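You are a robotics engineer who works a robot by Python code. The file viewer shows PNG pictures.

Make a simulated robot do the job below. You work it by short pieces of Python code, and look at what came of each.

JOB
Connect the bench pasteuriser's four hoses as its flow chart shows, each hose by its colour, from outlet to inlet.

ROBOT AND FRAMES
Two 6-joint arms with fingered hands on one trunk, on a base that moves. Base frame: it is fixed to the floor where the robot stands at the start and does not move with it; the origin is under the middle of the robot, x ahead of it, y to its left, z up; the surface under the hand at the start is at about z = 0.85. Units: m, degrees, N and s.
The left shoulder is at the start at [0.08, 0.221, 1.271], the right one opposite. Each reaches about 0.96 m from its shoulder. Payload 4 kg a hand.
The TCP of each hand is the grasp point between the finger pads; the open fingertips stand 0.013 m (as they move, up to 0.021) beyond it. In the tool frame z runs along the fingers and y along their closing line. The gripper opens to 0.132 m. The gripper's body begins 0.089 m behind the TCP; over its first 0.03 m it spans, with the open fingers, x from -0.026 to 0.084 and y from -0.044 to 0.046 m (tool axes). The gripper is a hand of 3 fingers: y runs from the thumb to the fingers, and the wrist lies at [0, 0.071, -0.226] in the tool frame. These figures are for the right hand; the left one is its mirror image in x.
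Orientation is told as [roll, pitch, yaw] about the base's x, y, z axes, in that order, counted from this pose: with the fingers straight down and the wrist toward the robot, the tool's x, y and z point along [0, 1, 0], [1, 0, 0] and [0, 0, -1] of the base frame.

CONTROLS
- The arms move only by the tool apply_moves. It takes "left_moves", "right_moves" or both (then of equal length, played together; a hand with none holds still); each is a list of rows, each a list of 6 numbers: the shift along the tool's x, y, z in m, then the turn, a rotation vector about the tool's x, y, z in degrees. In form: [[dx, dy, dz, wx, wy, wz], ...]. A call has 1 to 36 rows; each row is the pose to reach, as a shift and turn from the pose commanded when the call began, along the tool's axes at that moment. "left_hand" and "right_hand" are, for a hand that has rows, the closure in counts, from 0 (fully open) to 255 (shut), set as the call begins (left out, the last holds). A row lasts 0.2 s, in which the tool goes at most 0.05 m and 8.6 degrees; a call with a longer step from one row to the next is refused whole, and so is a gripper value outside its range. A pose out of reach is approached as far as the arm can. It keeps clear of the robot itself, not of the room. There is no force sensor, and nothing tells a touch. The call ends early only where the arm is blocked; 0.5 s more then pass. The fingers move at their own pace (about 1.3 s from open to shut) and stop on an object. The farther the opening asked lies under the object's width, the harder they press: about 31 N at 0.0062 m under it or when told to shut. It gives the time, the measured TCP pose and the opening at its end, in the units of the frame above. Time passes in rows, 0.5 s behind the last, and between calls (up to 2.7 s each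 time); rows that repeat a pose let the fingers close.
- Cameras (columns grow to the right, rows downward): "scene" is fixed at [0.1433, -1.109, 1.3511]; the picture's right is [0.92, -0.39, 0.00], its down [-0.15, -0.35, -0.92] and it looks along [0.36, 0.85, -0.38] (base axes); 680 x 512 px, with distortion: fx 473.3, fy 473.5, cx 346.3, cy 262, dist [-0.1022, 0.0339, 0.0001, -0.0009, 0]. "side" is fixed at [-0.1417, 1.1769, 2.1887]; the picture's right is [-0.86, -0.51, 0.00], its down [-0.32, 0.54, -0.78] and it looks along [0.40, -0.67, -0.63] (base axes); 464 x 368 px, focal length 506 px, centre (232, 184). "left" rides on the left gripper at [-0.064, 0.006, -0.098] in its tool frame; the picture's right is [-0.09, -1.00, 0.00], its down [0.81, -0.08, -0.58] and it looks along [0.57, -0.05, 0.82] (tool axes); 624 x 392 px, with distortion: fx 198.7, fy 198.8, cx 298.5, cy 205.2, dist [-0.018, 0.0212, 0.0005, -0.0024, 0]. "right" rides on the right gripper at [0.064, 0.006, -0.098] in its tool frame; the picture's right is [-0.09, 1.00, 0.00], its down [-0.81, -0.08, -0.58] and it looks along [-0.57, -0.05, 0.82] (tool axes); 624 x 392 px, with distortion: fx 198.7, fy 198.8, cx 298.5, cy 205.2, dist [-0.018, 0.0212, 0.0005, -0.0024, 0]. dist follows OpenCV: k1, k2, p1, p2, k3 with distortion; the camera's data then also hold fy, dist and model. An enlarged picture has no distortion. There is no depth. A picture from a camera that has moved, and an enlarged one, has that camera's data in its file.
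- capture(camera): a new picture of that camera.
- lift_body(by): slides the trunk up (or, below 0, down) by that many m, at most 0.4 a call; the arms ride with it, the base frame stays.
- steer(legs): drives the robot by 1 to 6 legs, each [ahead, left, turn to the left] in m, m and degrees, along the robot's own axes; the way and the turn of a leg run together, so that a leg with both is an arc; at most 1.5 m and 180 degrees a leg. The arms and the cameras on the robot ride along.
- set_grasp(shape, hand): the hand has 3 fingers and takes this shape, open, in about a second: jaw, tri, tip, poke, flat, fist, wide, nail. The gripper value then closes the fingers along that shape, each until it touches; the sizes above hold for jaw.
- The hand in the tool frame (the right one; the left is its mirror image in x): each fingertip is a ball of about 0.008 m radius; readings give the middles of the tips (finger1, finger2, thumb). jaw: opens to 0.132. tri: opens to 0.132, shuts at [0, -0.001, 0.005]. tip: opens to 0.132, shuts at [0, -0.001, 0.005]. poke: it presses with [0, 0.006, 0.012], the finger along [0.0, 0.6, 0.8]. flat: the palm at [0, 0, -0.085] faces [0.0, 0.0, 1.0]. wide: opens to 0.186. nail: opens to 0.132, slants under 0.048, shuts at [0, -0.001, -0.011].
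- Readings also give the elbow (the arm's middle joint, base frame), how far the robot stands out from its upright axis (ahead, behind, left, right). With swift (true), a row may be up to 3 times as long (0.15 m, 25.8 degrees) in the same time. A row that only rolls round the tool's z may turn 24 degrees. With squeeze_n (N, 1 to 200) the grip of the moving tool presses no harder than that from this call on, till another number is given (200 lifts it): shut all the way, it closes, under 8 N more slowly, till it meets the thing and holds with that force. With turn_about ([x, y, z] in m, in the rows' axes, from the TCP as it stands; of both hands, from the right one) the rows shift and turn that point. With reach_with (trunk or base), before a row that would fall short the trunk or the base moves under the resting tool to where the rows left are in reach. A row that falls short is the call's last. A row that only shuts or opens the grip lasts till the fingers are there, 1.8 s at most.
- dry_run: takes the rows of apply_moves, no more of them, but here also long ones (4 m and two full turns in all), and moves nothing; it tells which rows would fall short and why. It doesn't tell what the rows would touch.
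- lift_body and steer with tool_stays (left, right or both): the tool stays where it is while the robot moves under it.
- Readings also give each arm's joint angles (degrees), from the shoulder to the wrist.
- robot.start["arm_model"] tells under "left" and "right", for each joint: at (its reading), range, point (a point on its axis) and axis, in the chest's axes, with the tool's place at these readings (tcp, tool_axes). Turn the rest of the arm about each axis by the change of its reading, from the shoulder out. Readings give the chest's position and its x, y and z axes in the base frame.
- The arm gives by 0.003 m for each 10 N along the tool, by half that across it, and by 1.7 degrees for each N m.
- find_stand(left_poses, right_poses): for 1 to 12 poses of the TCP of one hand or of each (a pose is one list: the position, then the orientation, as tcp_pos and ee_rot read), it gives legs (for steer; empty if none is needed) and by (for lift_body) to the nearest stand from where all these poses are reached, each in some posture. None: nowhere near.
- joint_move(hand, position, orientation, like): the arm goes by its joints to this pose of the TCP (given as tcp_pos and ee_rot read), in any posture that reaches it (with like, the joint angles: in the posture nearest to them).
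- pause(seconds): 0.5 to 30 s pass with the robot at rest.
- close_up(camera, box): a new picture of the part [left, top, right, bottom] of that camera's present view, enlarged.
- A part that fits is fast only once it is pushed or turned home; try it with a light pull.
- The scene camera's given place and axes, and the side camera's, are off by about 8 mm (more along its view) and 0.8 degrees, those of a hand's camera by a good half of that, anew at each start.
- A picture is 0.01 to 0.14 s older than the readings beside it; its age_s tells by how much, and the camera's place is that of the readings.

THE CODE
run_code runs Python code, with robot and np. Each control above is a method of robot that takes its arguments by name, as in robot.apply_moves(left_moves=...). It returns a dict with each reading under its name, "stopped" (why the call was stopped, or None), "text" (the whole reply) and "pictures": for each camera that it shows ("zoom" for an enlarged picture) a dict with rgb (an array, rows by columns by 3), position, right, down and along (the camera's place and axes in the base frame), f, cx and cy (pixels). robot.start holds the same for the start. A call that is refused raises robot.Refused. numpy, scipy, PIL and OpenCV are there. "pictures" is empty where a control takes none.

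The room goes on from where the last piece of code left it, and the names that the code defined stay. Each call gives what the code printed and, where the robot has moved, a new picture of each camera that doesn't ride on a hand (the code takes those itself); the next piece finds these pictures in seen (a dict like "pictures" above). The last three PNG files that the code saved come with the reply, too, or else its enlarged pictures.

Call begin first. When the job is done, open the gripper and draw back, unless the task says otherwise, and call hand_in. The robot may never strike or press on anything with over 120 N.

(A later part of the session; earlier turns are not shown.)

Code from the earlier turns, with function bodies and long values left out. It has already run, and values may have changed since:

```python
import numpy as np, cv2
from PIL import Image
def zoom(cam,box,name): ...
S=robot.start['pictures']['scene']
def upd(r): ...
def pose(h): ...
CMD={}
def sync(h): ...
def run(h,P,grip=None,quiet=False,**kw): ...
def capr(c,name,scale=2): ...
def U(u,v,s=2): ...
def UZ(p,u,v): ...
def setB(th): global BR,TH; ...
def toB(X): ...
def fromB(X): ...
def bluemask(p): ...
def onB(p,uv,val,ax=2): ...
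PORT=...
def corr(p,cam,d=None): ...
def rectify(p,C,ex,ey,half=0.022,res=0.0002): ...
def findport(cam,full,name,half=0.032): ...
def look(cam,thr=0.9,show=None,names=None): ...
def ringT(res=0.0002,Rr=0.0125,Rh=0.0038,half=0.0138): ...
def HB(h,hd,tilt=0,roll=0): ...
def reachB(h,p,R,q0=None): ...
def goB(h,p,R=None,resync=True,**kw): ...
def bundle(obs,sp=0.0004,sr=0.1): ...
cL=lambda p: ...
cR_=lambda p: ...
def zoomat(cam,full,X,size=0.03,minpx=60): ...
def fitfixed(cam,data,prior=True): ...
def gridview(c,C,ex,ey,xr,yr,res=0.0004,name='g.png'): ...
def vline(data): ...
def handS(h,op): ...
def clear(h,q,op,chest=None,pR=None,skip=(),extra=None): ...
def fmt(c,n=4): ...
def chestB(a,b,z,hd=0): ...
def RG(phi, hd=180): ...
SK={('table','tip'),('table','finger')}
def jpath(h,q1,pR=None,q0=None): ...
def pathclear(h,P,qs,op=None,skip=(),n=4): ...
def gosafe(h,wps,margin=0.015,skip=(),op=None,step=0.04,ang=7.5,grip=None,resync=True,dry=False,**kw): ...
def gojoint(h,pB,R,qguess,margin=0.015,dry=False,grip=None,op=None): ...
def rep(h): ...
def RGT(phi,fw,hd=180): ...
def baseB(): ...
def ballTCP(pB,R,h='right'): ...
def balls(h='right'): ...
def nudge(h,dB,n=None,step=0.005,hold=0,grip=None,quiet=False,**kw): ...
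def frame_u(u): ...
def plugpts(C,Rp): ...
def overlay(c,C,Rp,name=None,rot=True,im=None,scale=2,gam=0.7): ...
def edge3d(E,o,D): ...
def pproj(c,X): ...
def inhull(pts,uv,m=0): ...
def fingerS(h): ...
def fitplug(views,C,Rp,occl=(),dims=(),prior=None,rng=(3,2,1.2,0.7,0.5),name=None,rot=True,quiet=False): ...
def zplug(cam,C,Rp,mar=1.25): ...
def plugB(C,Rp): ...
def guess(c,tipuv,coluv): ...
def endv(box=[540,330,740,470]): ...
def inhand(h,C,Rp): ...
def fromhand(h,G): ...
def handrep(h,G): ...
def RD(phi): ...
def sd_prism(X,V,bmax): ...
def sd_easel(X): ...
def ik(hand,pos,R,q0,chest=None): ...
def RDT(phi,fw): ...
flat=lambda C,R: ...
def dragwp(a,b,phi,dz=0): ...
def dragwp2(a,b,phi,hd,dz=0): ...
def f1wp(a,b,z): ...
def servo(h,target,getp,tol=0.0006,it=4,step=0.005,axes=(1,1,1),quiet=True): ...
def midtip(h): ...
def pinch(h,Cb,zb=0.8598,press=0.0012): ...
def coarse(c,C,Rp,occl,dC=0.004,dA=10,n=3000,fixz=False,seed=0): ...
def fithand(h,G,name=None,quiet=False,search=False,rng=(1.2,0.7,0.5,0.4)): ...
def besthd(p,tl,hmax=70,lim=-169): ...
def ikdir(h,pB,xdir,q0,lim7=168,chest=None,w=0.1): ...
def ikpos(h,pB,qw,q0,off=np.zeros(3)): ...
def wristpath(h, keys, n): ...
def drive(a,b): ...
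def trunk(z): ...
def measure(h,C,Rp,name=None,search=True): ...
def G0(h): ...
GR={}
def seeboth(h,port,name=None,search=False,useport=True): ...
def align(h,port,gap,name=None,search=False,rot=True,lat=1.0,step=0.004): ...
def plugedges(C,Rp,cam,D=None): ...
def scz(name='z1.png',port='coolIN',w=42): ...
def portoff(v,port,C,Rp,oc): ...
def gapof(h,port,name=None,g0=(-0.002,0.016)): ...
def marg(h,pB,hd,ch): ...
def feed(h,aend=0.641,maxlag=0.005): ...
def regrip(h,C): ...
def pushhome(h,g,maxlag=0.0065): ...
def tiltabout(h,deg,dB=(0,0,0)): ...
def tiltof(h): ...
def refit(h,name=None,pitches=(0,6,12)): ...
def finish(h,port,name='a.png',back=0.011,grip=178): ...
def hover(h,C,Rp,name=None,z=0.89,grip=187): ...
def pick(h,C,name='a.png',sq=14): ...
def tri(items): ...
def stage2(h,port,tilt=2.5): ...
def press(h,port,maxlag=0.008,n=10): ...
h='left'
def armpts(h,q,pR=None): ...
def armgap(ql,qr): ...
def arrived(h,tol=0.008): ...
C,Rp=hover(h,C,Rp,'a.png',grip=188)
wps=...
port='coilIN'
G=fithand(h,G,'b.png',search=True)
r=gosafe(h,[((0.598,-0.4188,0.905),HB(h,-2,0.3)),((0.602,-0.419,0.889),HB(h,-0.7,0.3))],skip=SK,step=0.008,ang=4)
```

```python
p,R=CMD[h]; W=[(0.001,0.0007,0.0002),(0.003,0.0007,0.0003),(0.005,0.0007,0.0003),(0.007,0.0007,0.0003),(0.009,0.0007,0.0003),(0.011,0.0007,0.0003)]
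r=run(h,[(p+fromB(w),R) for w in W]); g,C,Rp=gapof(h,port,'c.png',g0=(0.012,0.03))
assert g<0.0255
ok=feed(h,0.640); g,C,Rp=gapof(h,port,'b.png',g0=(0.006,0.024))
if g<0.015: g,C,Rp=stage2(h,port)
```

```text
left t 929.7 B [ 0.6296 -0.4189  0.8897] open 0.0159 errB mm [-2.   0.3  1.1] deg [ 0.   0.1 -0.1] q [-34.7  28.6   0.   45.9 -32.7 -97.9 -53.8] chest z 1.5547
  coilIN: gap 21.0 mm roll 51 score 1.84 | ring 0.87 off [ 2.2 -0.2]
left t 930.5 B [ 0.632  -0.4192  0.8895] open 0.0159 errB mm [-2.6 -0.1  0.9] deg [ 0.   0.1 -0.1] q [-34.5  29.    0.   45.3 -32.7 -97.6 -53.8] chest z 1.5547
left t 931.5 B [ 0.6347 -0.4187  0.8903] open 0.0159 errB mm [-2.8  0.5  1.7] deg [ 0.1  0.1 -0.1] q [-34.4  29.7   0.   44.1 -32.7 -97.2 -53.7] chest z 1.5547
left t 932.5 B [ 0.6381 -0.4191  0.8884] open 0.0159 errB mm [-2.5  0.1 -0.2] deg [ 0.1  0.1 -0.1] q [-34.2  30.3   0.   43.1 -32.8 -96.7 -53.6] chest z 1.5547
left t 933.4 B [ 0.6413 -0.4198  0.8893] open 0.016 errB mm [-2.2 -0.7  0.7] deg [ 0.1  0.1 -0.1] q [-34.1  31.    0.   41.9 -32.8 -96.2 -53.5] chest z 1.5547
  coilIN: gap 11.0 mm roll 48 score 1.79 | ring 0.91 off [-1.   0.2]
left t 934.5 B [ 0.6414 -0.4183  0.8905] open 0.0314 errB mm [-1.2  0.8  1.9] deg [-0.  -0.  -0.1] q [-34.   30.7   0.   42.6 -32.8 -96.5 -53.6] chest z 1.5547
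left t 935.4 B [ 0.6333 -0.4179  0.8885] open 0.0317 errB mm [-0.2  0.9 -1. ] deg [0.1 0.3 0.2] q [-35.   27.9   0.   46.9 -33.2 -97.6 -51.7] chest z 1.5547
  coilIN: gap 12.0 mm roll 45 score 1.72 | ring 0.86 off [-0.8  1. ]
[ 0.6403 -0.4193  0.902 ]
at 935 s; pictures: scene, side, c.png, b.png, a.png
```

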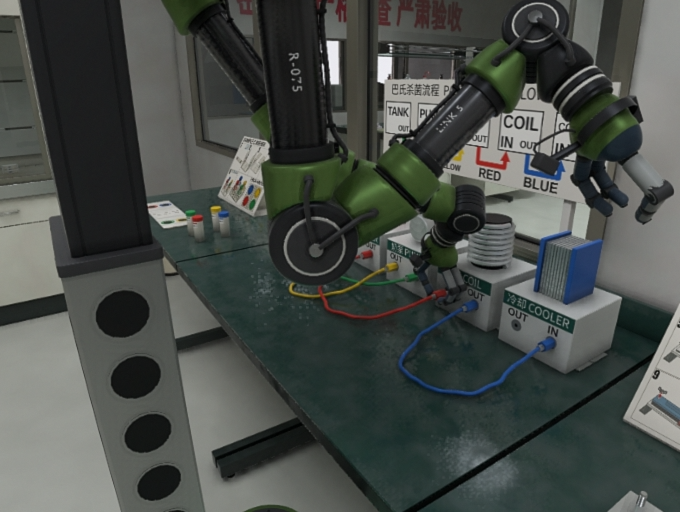

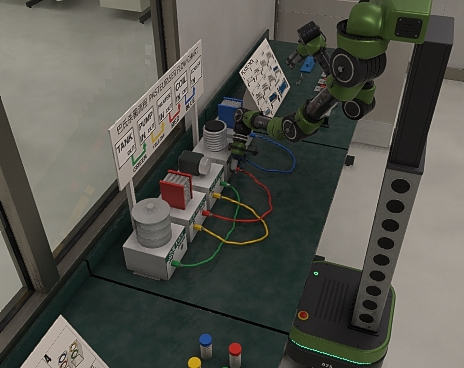

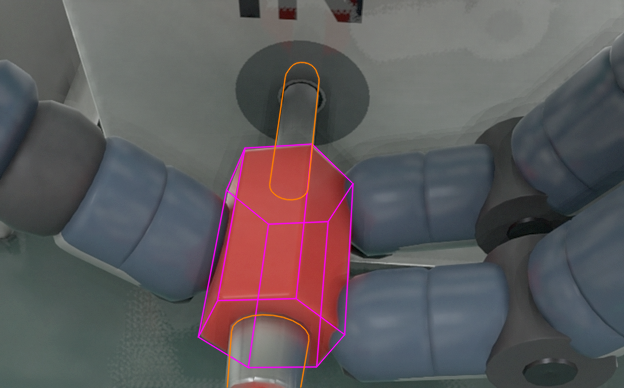

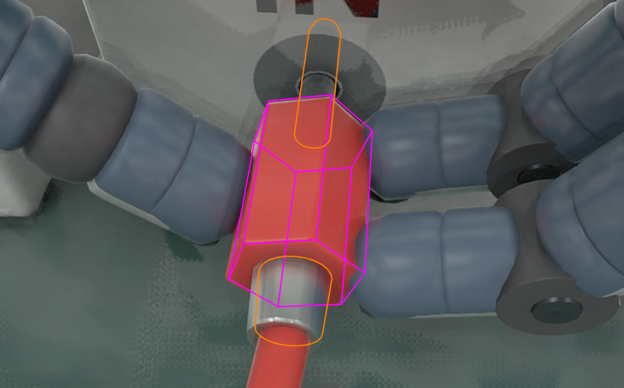

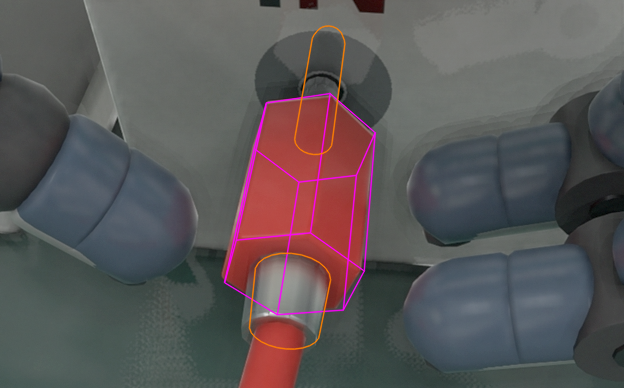

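```python
regrip(h,C-BR[:,0]*0.001); nudge(h,(0.002,-0.0005,0.0005),quiet=True); g=press(h,port,maxlag=0.0075,n=13)
```

```text
regrip [ 0.2 -1.3  0.4] 0.0142 [[ 0.6181 -0.4284  0.9   ]
 [ 0.6416 -0.4334  0.9   ]
 [ 0.6306 -0.402   0.901 ]]
  coilIN: gap 12.8 mm roll 45 score 1.77 | ring 0.87 off [-0.2 -0.2]
   a 0.6305 [-4.2 -0.4 -1.9]
  coilIN: gap 11.5 mm roll 45 score 1.74 | ring 0.88 off [ 0.2 -0.6]
   a 0.6332 [-3.5 -0.3 -1.7]
  coilIN: gap 11.5 mm roll 45 score 1.75 | ring 0.88 off [ 0.2 -0.6]
   a 0.6334 [-5.2 -1.1 -1. ]
  coilIN: gap 9.8 mm roll 45 score 1.81 | ring 0.85 off [0.2 0.4]
   a 0.6333 [-7.4 -0.8 -2.2]
  coilIN: gap 8.5 mm roll 45 score 1.75 | ring 0.87 off [-1.  0.]
   a 0.6365 [-4.3 -1.7 -2. ]
  coilIN: gap 7.8 mm roll 45 score 1.78 | ring 0.86 off [0.8 0.8]
   a 0.6355 [-7.3 -1.  -2.3]
  coilIN: gap 6.5 mm roll 45 score 1.77 | ring 0.88 off [-0.4 -0.2]
   a 0.6378 [-5.2 -1.2 -0.8]
  coilIN: gap 5.5 mm roll 45 score 1.77 | ring 0.86 off [-0.8 -0.4]
   a 0.6375 [-7.5 -1.2 -1.7]
  coilIN: gap 5.3 mm roll 45 score 1.80 | ring 0.86 off [-0.8 -0.4]
   a 0.6376 [-7.4 -1.2 -1.7]
  coilIN: gap 4.0 mm roll 45 score 1.81 | ring 0.87 off [-1.2  0.2]
   a 0.6391 [-5.9 -1.  -2. ]
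  coilIN: gap 3.5 mm roll 45 score 1.79 | ring 0.91 off [-0.4 -0.4]
   a 0.6414 [-5.2 -1.2 -3.1]
  coilIN: gap 1.0 mm roll 45 score 1.84 | ring 0.85 off [0.8 0.8]
   a 0.6434 [-5.2 -1.  -2.7]
  coilIN: gap 0.3 mm roll 45 score 1.82 | ring 0.83 off [-0.4  1. ]
   a 0.6429 [-7.8 -1.  -1.9]
at 949 s; pictures: scene, side, a.png
```

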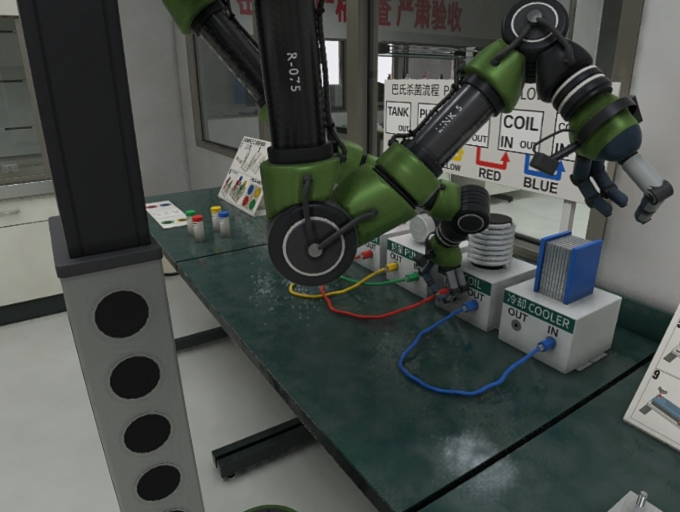

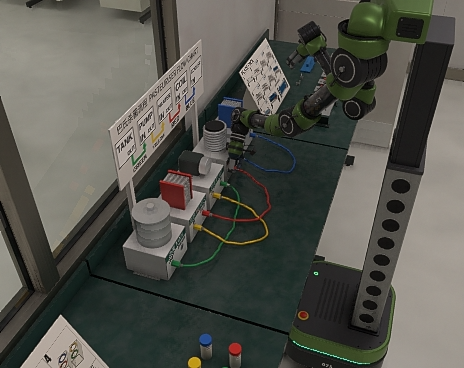

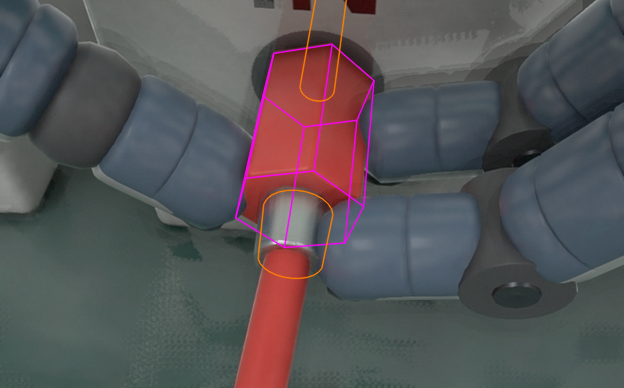

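```python
nudge(h,(-0.002,-0.0008,-0.0013),hold=1)
for i in range(3):
    lag=toB(CMD[h][0]-pose(h)[0])[0]
    nudge(h,(float(np.clip(0.0075-lag,0,0.002)),0,0),hold=3); g,C,Rp=gapof(h,port,g0=(-0.003,0.006))
finish(h,port,grip=188)
```

```text
left t 949.6 B [ 0.6429 -0.4197  0.887 ] open 0.0135 errB mm [-5.8 -0.2 -0.9] deg [0.1 0.3 0. ] q [-34.3  31.4   0.   40.6 -33.3 -95.1 -50.8] chest z 1.5541
left t 950.5 B [ 0.643  -0.4198  0.887 ] open 0.0137 errB mm [-7.4 -0.4 -0.9] deg [0.2 0.2 0. ] q [-34.3  31.5   0.   40.4 -33.3 -95.1 -50.8] chest z 1.5541
  coilIN: gap 0.3 mm roll 45 score 1.90 | ring 0.82 off [-0.4  1. ]
left t 951.4 B [ 0.6429 -0.4199  0.8868] open 0.0137 errB mm [-7.5 -0.5 -1.1] deg [0.2 0.1 0. ] q [-34.3  31.7   0.   40.1 -33.3 -94.9 -50.7] chest z 1.554
  coilIN: gap 0.5 mm roll 45 score 1.84 | ring 0.83 off [-1.8 -0.2]
left t 952.3 B [ 0.6449 -0.4206  0.8867] open 0.0137 errB mm [-5.6 -1.1 -1.2] deg [0.2 0.1 0. ] q [-34.3  31.6   0.   40.1 -33.3 -94.9 -50.7] chest z 1.554
  coilIN: gap 0.8 mm roll 45 score 1.82 | ring 0.85 off [-1.8 -0.2]
left t 953.5 B [ 0.6438 -0.4195  0.8884] open 0.0137 errB mm [ 1.  -0.   0.5] deg [-0.1 -0.   0.1] q [-34.5  30.3   0.   42.8 -33.3 -95.9 -51.1] chest z 1.5548
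  coilIN: gap 0.3 mm roll 45 score 1.86 | ring 0.85 off [-0.6 -0.6]
left t 954.6 B [ 0.6441 -0.42    0.8862] open 0.0139 errB mm [-6.2 -0.6 -1.7] deg [0.1 0.2 0. ] q [-34.3  31.5   0.   40.4 -33.2 -95.1 -50.9] chest z 1.5546
  coilIN: gap 0.0 mm roll 45 score 1.92 | ring 0.87 off [-1.8  0.2]
left t 959.2 B [ 0.6293 -0.4213  0.9227] open 0.0351 errB mm [-1.6 -1.8 -0.2] deg [-0.1 -0.  -0. ] q [ -35.5   25.     0.    57.5  -33.9 -104.2  -55.7] chest z 1.5547
  coilIN: gap 0.0 mm roll 45 score 1.91 | ring 0.85 off [ 0.  -0.4]
at 959 s; pictures: scene, side, a.png
```

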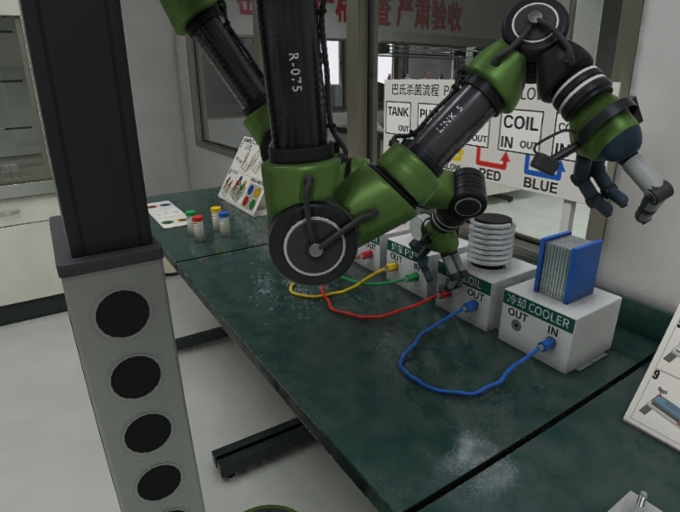

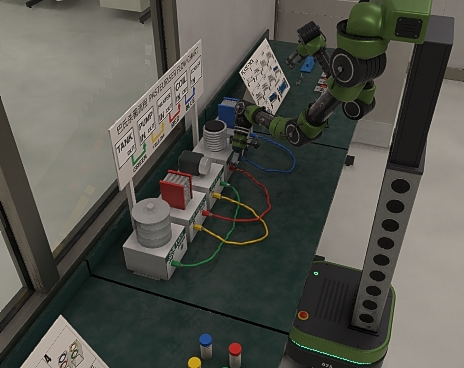

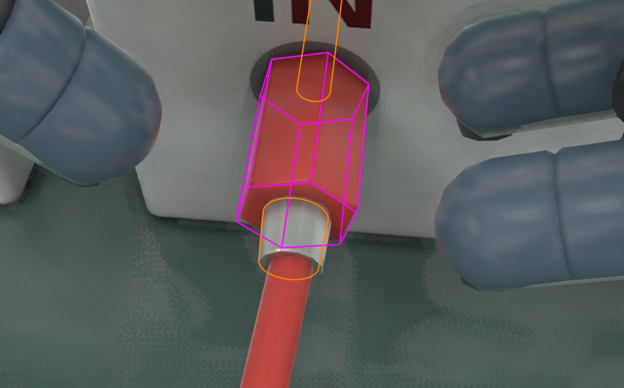

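```python
import io,contextlib
def survey(h,port,n=3,name=None):
    b=toB(PORT[port])[1]; out=[]
    for k in range(n):
        with contextlib.redirect_stdout(io.StringIO()) as f:
            r=gosafe(h,[((0.625-0.004*k,b,0.935+0.002*k),HB(h,0,3))],skip=SK,margin=0.01)
            ok=bool(r) and not r['stopped'] and arrived(h)
            if ok: g,_,_=gapof(h,port,name,g0=(-0.003,0.005))
        if not ok: print(f.getvalue()); return None
        out.append(f.getvalue().strip().split('\n')[-1].strip())
    print('\n'.join(out)); return True
for p_,nm in (('coilIN','a.png'),('pumpIN',None),('pumpOUT',None),('heatOUT','b.png'),('heatIN','c.png')):
    if not survey('left',p_,name=nm): break
```

```text
coilIN: gap 0.0 mm roll 42 score 1.95 | ring 0.86 off [-0.4  1.6]
coilIN: gap -0.2 mm roll 45 score 1.85 | ring 0.85 off [-0.4  2. ]
coilIN: gap 0.0 mm roll 45 score 1.92 | ring 0.86 off [0.  0.2]
pumpIN: gap 0.0 mm roll 39 score 1.62 | ring 0.86 off [-0.2  1. ]
pumpIN: gap -0.2 mm roll 39 score 1.56 | ring 0.87 off [-0.2  0.8]
pumpIN: gap -0.2 mm roll 42 score 1.61 | ring 0.83 off [0.  1.2]
pumpOUT: gap 0.0 mm roll 6 score 1.64 | ring 0.79 off [0. 0.]
pumpOUT: gap 0.0 mm roll 3 score 2.04 | ring 0.86 off [0.  0.2]
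pumpOUT: gap -0.2 mm roll 3 score 2.03 | ring 0.84 off [-0.4  1.4]
heatOUT: gap -1.7 mm roll 12 score 1.63 | ring 0.78 off [0. 0.]
heatOUT: gap 0.0 mm roll 12 score 2.00 | ring 0.87 off [ 0.8 -0.2]
heatOUT: gap -0.5 mm roll 12 score 1.98 | ring 0.81 off [-0.6  1.2]
heatIN: gap -0.2 mm roll 51 score 2.13 | ring 0.82 off [-0.6 -1.2]
heatIN: gap -1.0 mm roll 48 score 2.10 | ring 0.77 off [0. 0.]
heatIN: gap 0.0 mm roll 48 score 2.15 | ring 0.85 off [0.2 0. ]
at 973 s; pictures: scene, side, a.png, b.png, c.png
```

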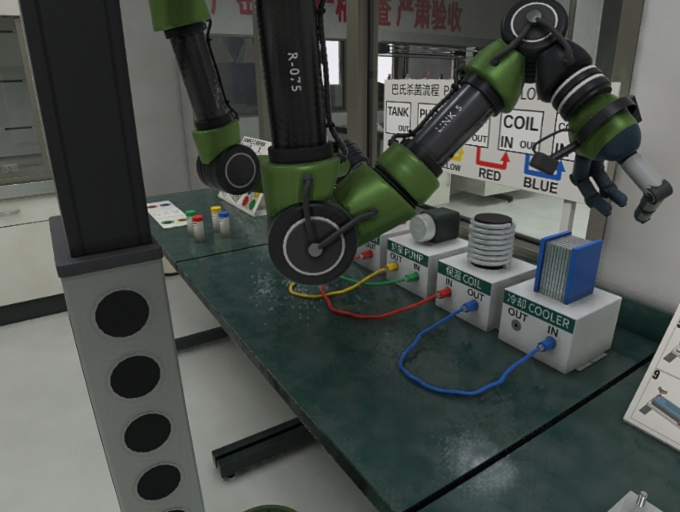

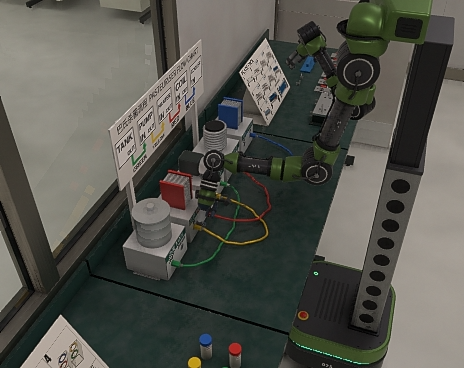

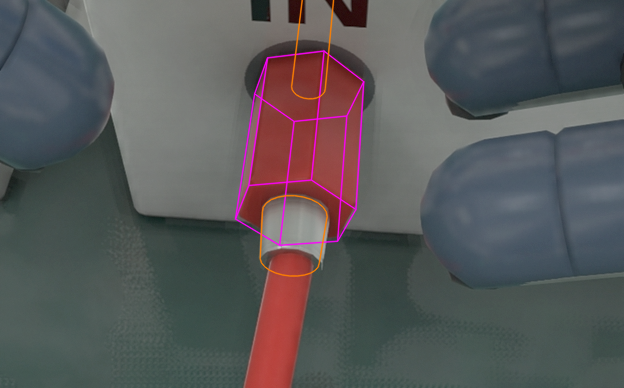

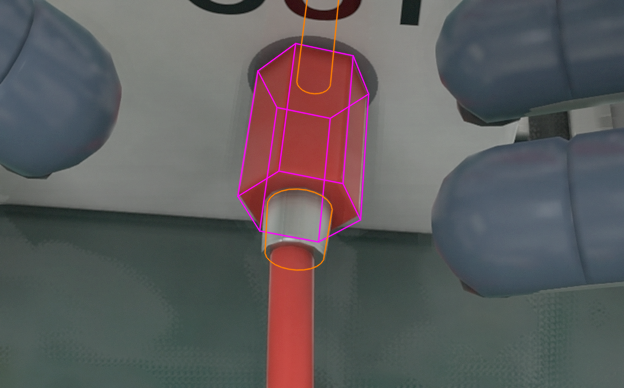

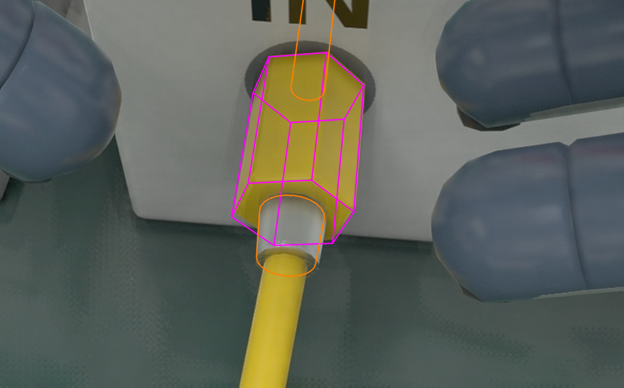

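```python
def survey(h,port,n=3,name=None,a=0.625,tilt=3):
    b=toB(PORT[port])[1]; out=[]
    for k in range(n):
        with contextlib.redirect_stdout(io.StringIO()) as f:
            r=gosafe(h,[((a-0.004*k,b,0.935+0.002*k),HB(h,0,tilt))],skip=SK,margin=0.01)
            ok=bool(r) and not r['stopped'] and arrived(h)
            if ok: g,_,_=gapof(h,port,name,g0=(-0.003,0.005))
        if not ok: print(f.getvalue()); return None
        out.append(f.getvalue().strip().split('\n')[-1].strip())
    print('\n'.join(out)); return True
r=gosafe('left',[((0.595,-0.02,0.94),HB('left',0,6))],skip=SK); assert r and arrived('left')
assert survey('left','tankOUT',name='a.png',a=0.61,tilt=6)
r=gosafe('left',[((0.55,0.12,1.02),HB('left',10,12)),((0.52,0.08,1.18),HB('left',20,26))]); assert r and arrived('left')
r=gosafe('right',[((0.57,-0.72,1.05),HB('right',-8,15)),((0.605,-0.689,0.96),HB('right',0,4))]); assert r and arrived('right')
assert survey('right','coolIN',name='b.png'); assert survey('right','coilOUT',name='c.png')
```

```text
plan left 1 rows ik 0.0 jump 4 end [ 14.   2.   0.  91. -38. -79. -99.] heater/finger:50 heater/tip:50 tank/finger:62 tank/tip:67
left t 973.3 B [ 0.5937 -0.0184  0.9408] open 0.0351 errB mm [-1.3  1.6  0.8] deg [-0.   0.1  0.1] q [ 14.3   1.8   0.   91.8 -37.9 -79.3 -99.7] chest z 1.5542
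tankOUT: gap -0.5 mm roll 18 score 1.65 | ring 0.84 off [-0.2  0.2]
tankOUT: gap -0.5 mm roll 21 score 1.80 | ring 0.84 off [0.  0.2]
tankOUT: gap -0.7 mm roll 21 score 1.88 | ring 0.84 off [ 1.4 -0.6]
plan left 8 rows ik 0.0 jump 9 end [  32.   -1.    0.  133.  -34.  -97. -108.] tank/finger:59 tank/tip:59 tankT/finger:73 tankT/tip:74
left t 978.8 B [0.5175 0.0786 1.1802] open 0.0351 errB mm [-2.5 -1.4  0.2] deg [ 0.1 -0.3  0.2] q [  32.4   -1.3    0.   134.2  -34.   -97.  -108. ] chest z 1.554
plan right 9 rows ik 0.0 jump 8 end [ -1.   3.   0.  94. -40. -93. -91.] cooler/finger:40 cooler/tip:40 coolerT/palm:72 coolerT/finger:72
right t 981.9 B [ 0.606  -0.6895  0.9612] open 0.0351 errB mm [ 1.  -0.5  1.2] deg [-0.  -0.1  0. ] q [ -0.9   2.7   0.   94.6 -40.1 -93.  -91.3] chest z 1.554
coolIN: gap -0.2 mm roll 21 score 1.80 | ring 0.83 off [-0.2 -1.2]
coolIN: gap -0.2 mm roll 21 score 1.82 | ring 0.84 off [-0.2  0.4]
coolIN: gap 0.0 mm roll 21 score 1.82 | ring 0.81 off [ 0.8 -0.4]
coilOUT: gap -0.2 mm roll 6 score 1.78 | ring 0.81 off [0.  0.6]
coilOUT: gap -0.5 mm roll 9 score 1.31 | ring 0.77 off [0. 0.]
coilOUT: gap 0.0 mm roll 6 score 1.72 | ring 0.75 off [0. 0.]
at 987 s; pictures: scene, side, a.png, b.png, c.png
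```

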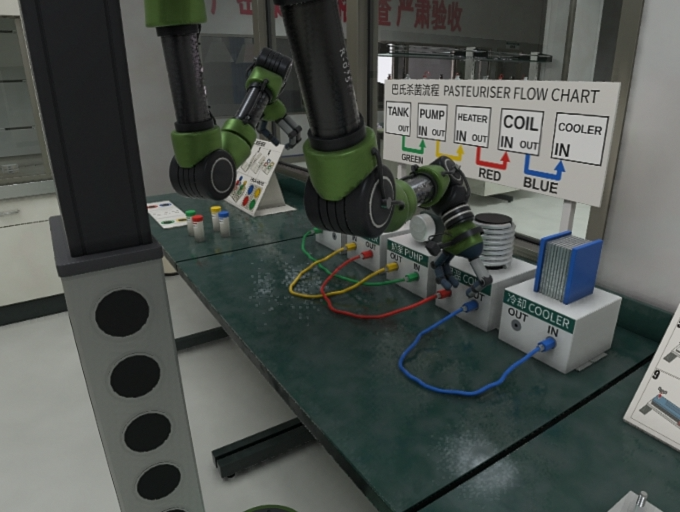

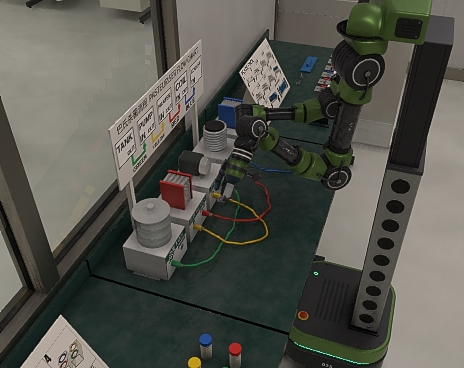

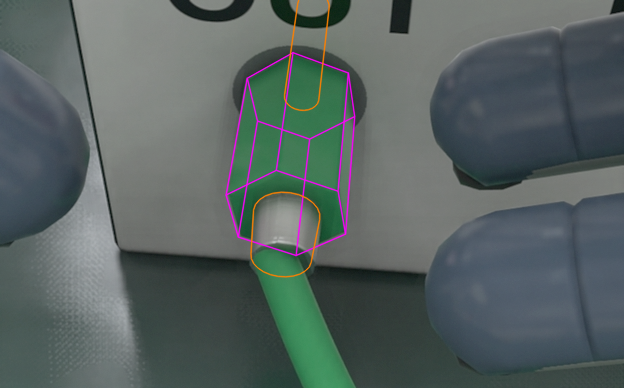

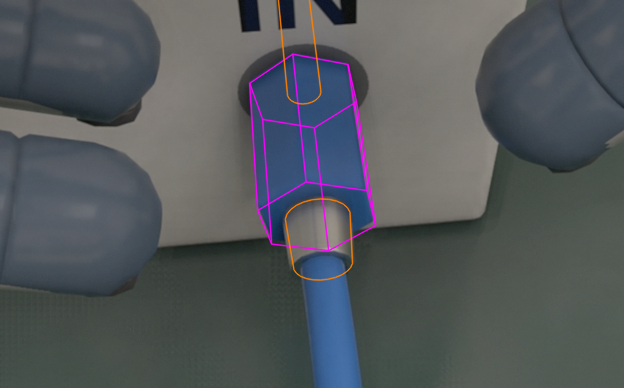

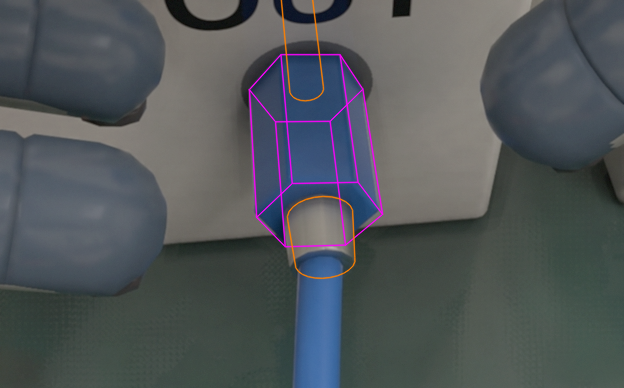

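```python
r=gosafe('right',[((0.585,-0.54,0.98),HB('right',0,8)),((0.54,-0.66,1.1),HB('right',-5,20)),((0.52,-0.70,1.18),HB('right',-10,26))]); assert r and arrived('right')
drive(-0.2,baseB()[0][1])
for hh in('left','right'): nudge(hh,(0,0,0),grip=0,hold=6,squeeze_n=200)
r=upd(robot.pause(seconds=10))
zoom('scene',[270,190,630,420],'a.png'); zoom('scene',[375,70,630,215],'b.png')
now=robot.capture(camera='scene')['pictures']['scene']
Image.fromarray(np.concatenate([S['rgb'],now['rgb']],1)).save('c.png')
```

```text
plan right 10 rows ik 0.0 jump 10 end [  -3.  -10.    0.  143.  -48. -109.  -94.] coil/finger:43 coil/tip:43 cooler/finger:54 cooler/tip:59
right t 989.8 B [ 0.5184 -0.6992  1.1808] open 0.0351 errB mm [-1.6  0.8  0.8] deg [ 0.2 -0.1  0.1] q [  -3.1  -10.9    0.   143.8  -47.9 -109.6  -93.8] chest z 1.5534
drive None (array([-0.199 , -0.4077]), 0.3000000000000007)
left t 994.4 B [0.2089 0.0808 1.181 ] open 0.1319 errB mm [-4.   0.1  2. ] deg [ 0.  -0.3 -0. ] q [  32.4   -1.2    0.   134.   -34.   -97.  -108.1] chest z 1.5554
right t 996.8 B [ 0.2121 -0.6991  1.1809] open 0.132 errB mm [-3.6  0.4  2.8] deg [-0.  -0.1 -0. ] q [  -3.1  -10.9    0.   143.8  -48.  -109.6  -93.7] chest z 1.5554
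at 1007 s; pictures: scene, side, a.png, b.png, c.png
```

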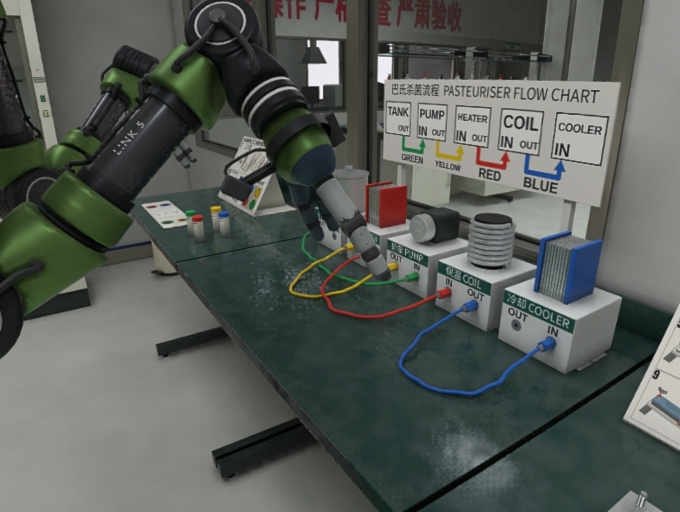

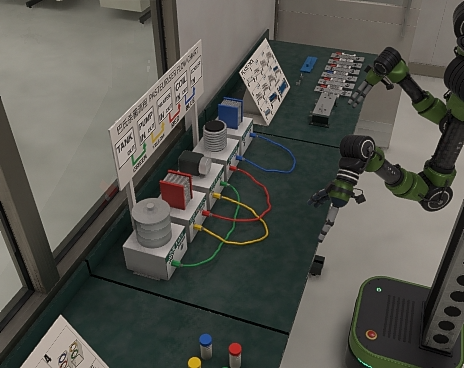

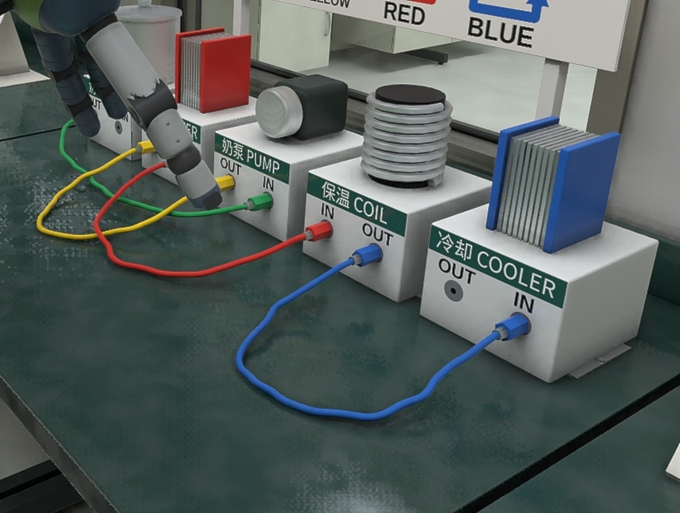

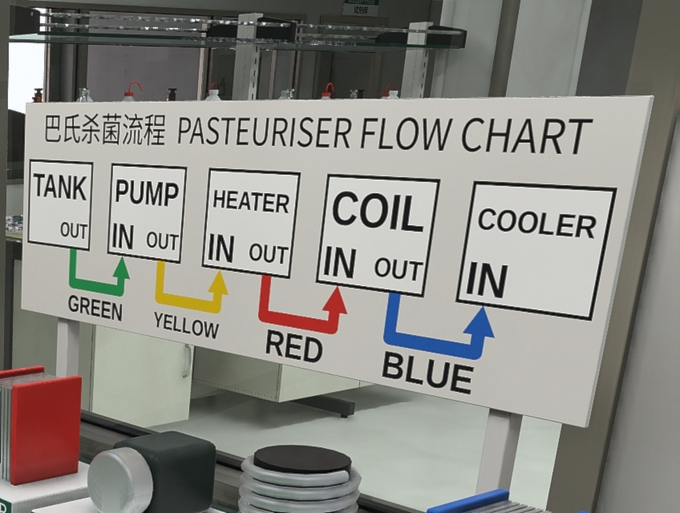

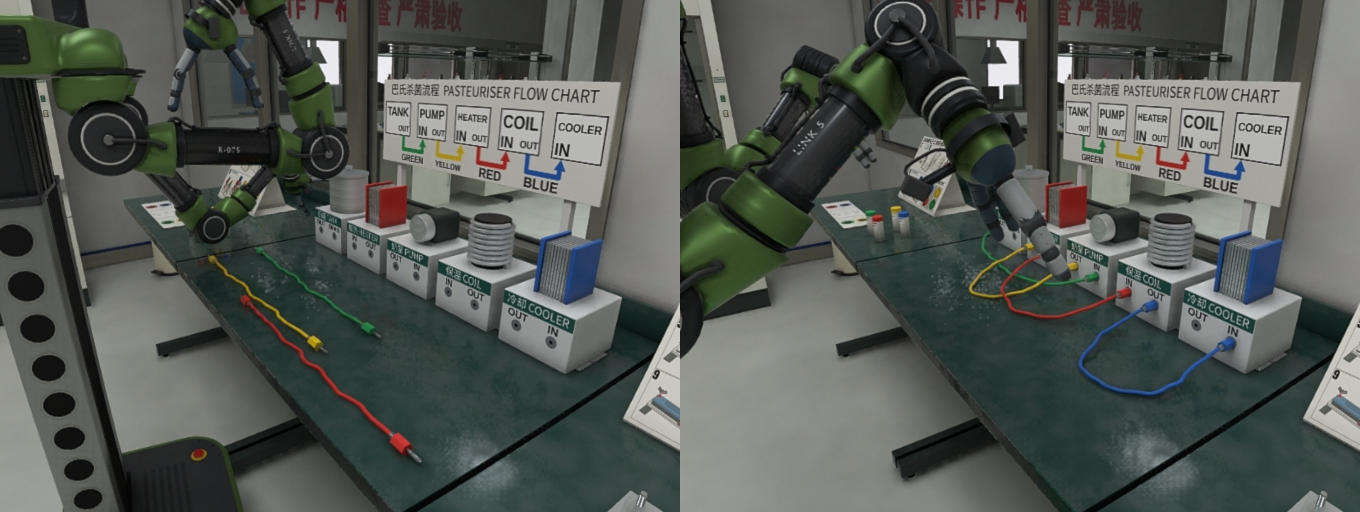

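```python
zoom('side',[115,90,315,285],'a.png'); capr('left','b.png');
```

```text
at 1007 s; pictures: a.png, b.png
```

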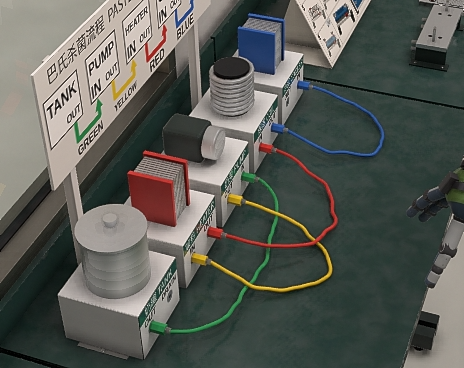

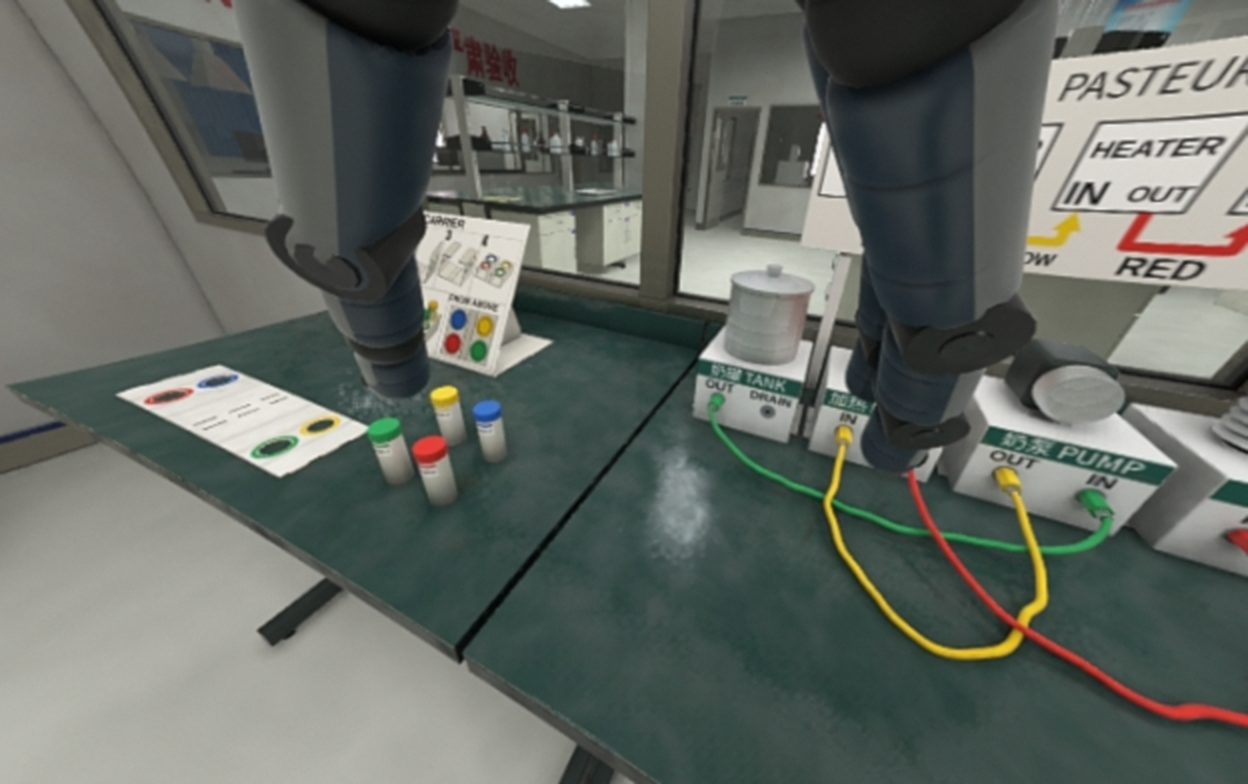

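Request:
hand_in()

```text
Handed in.
```

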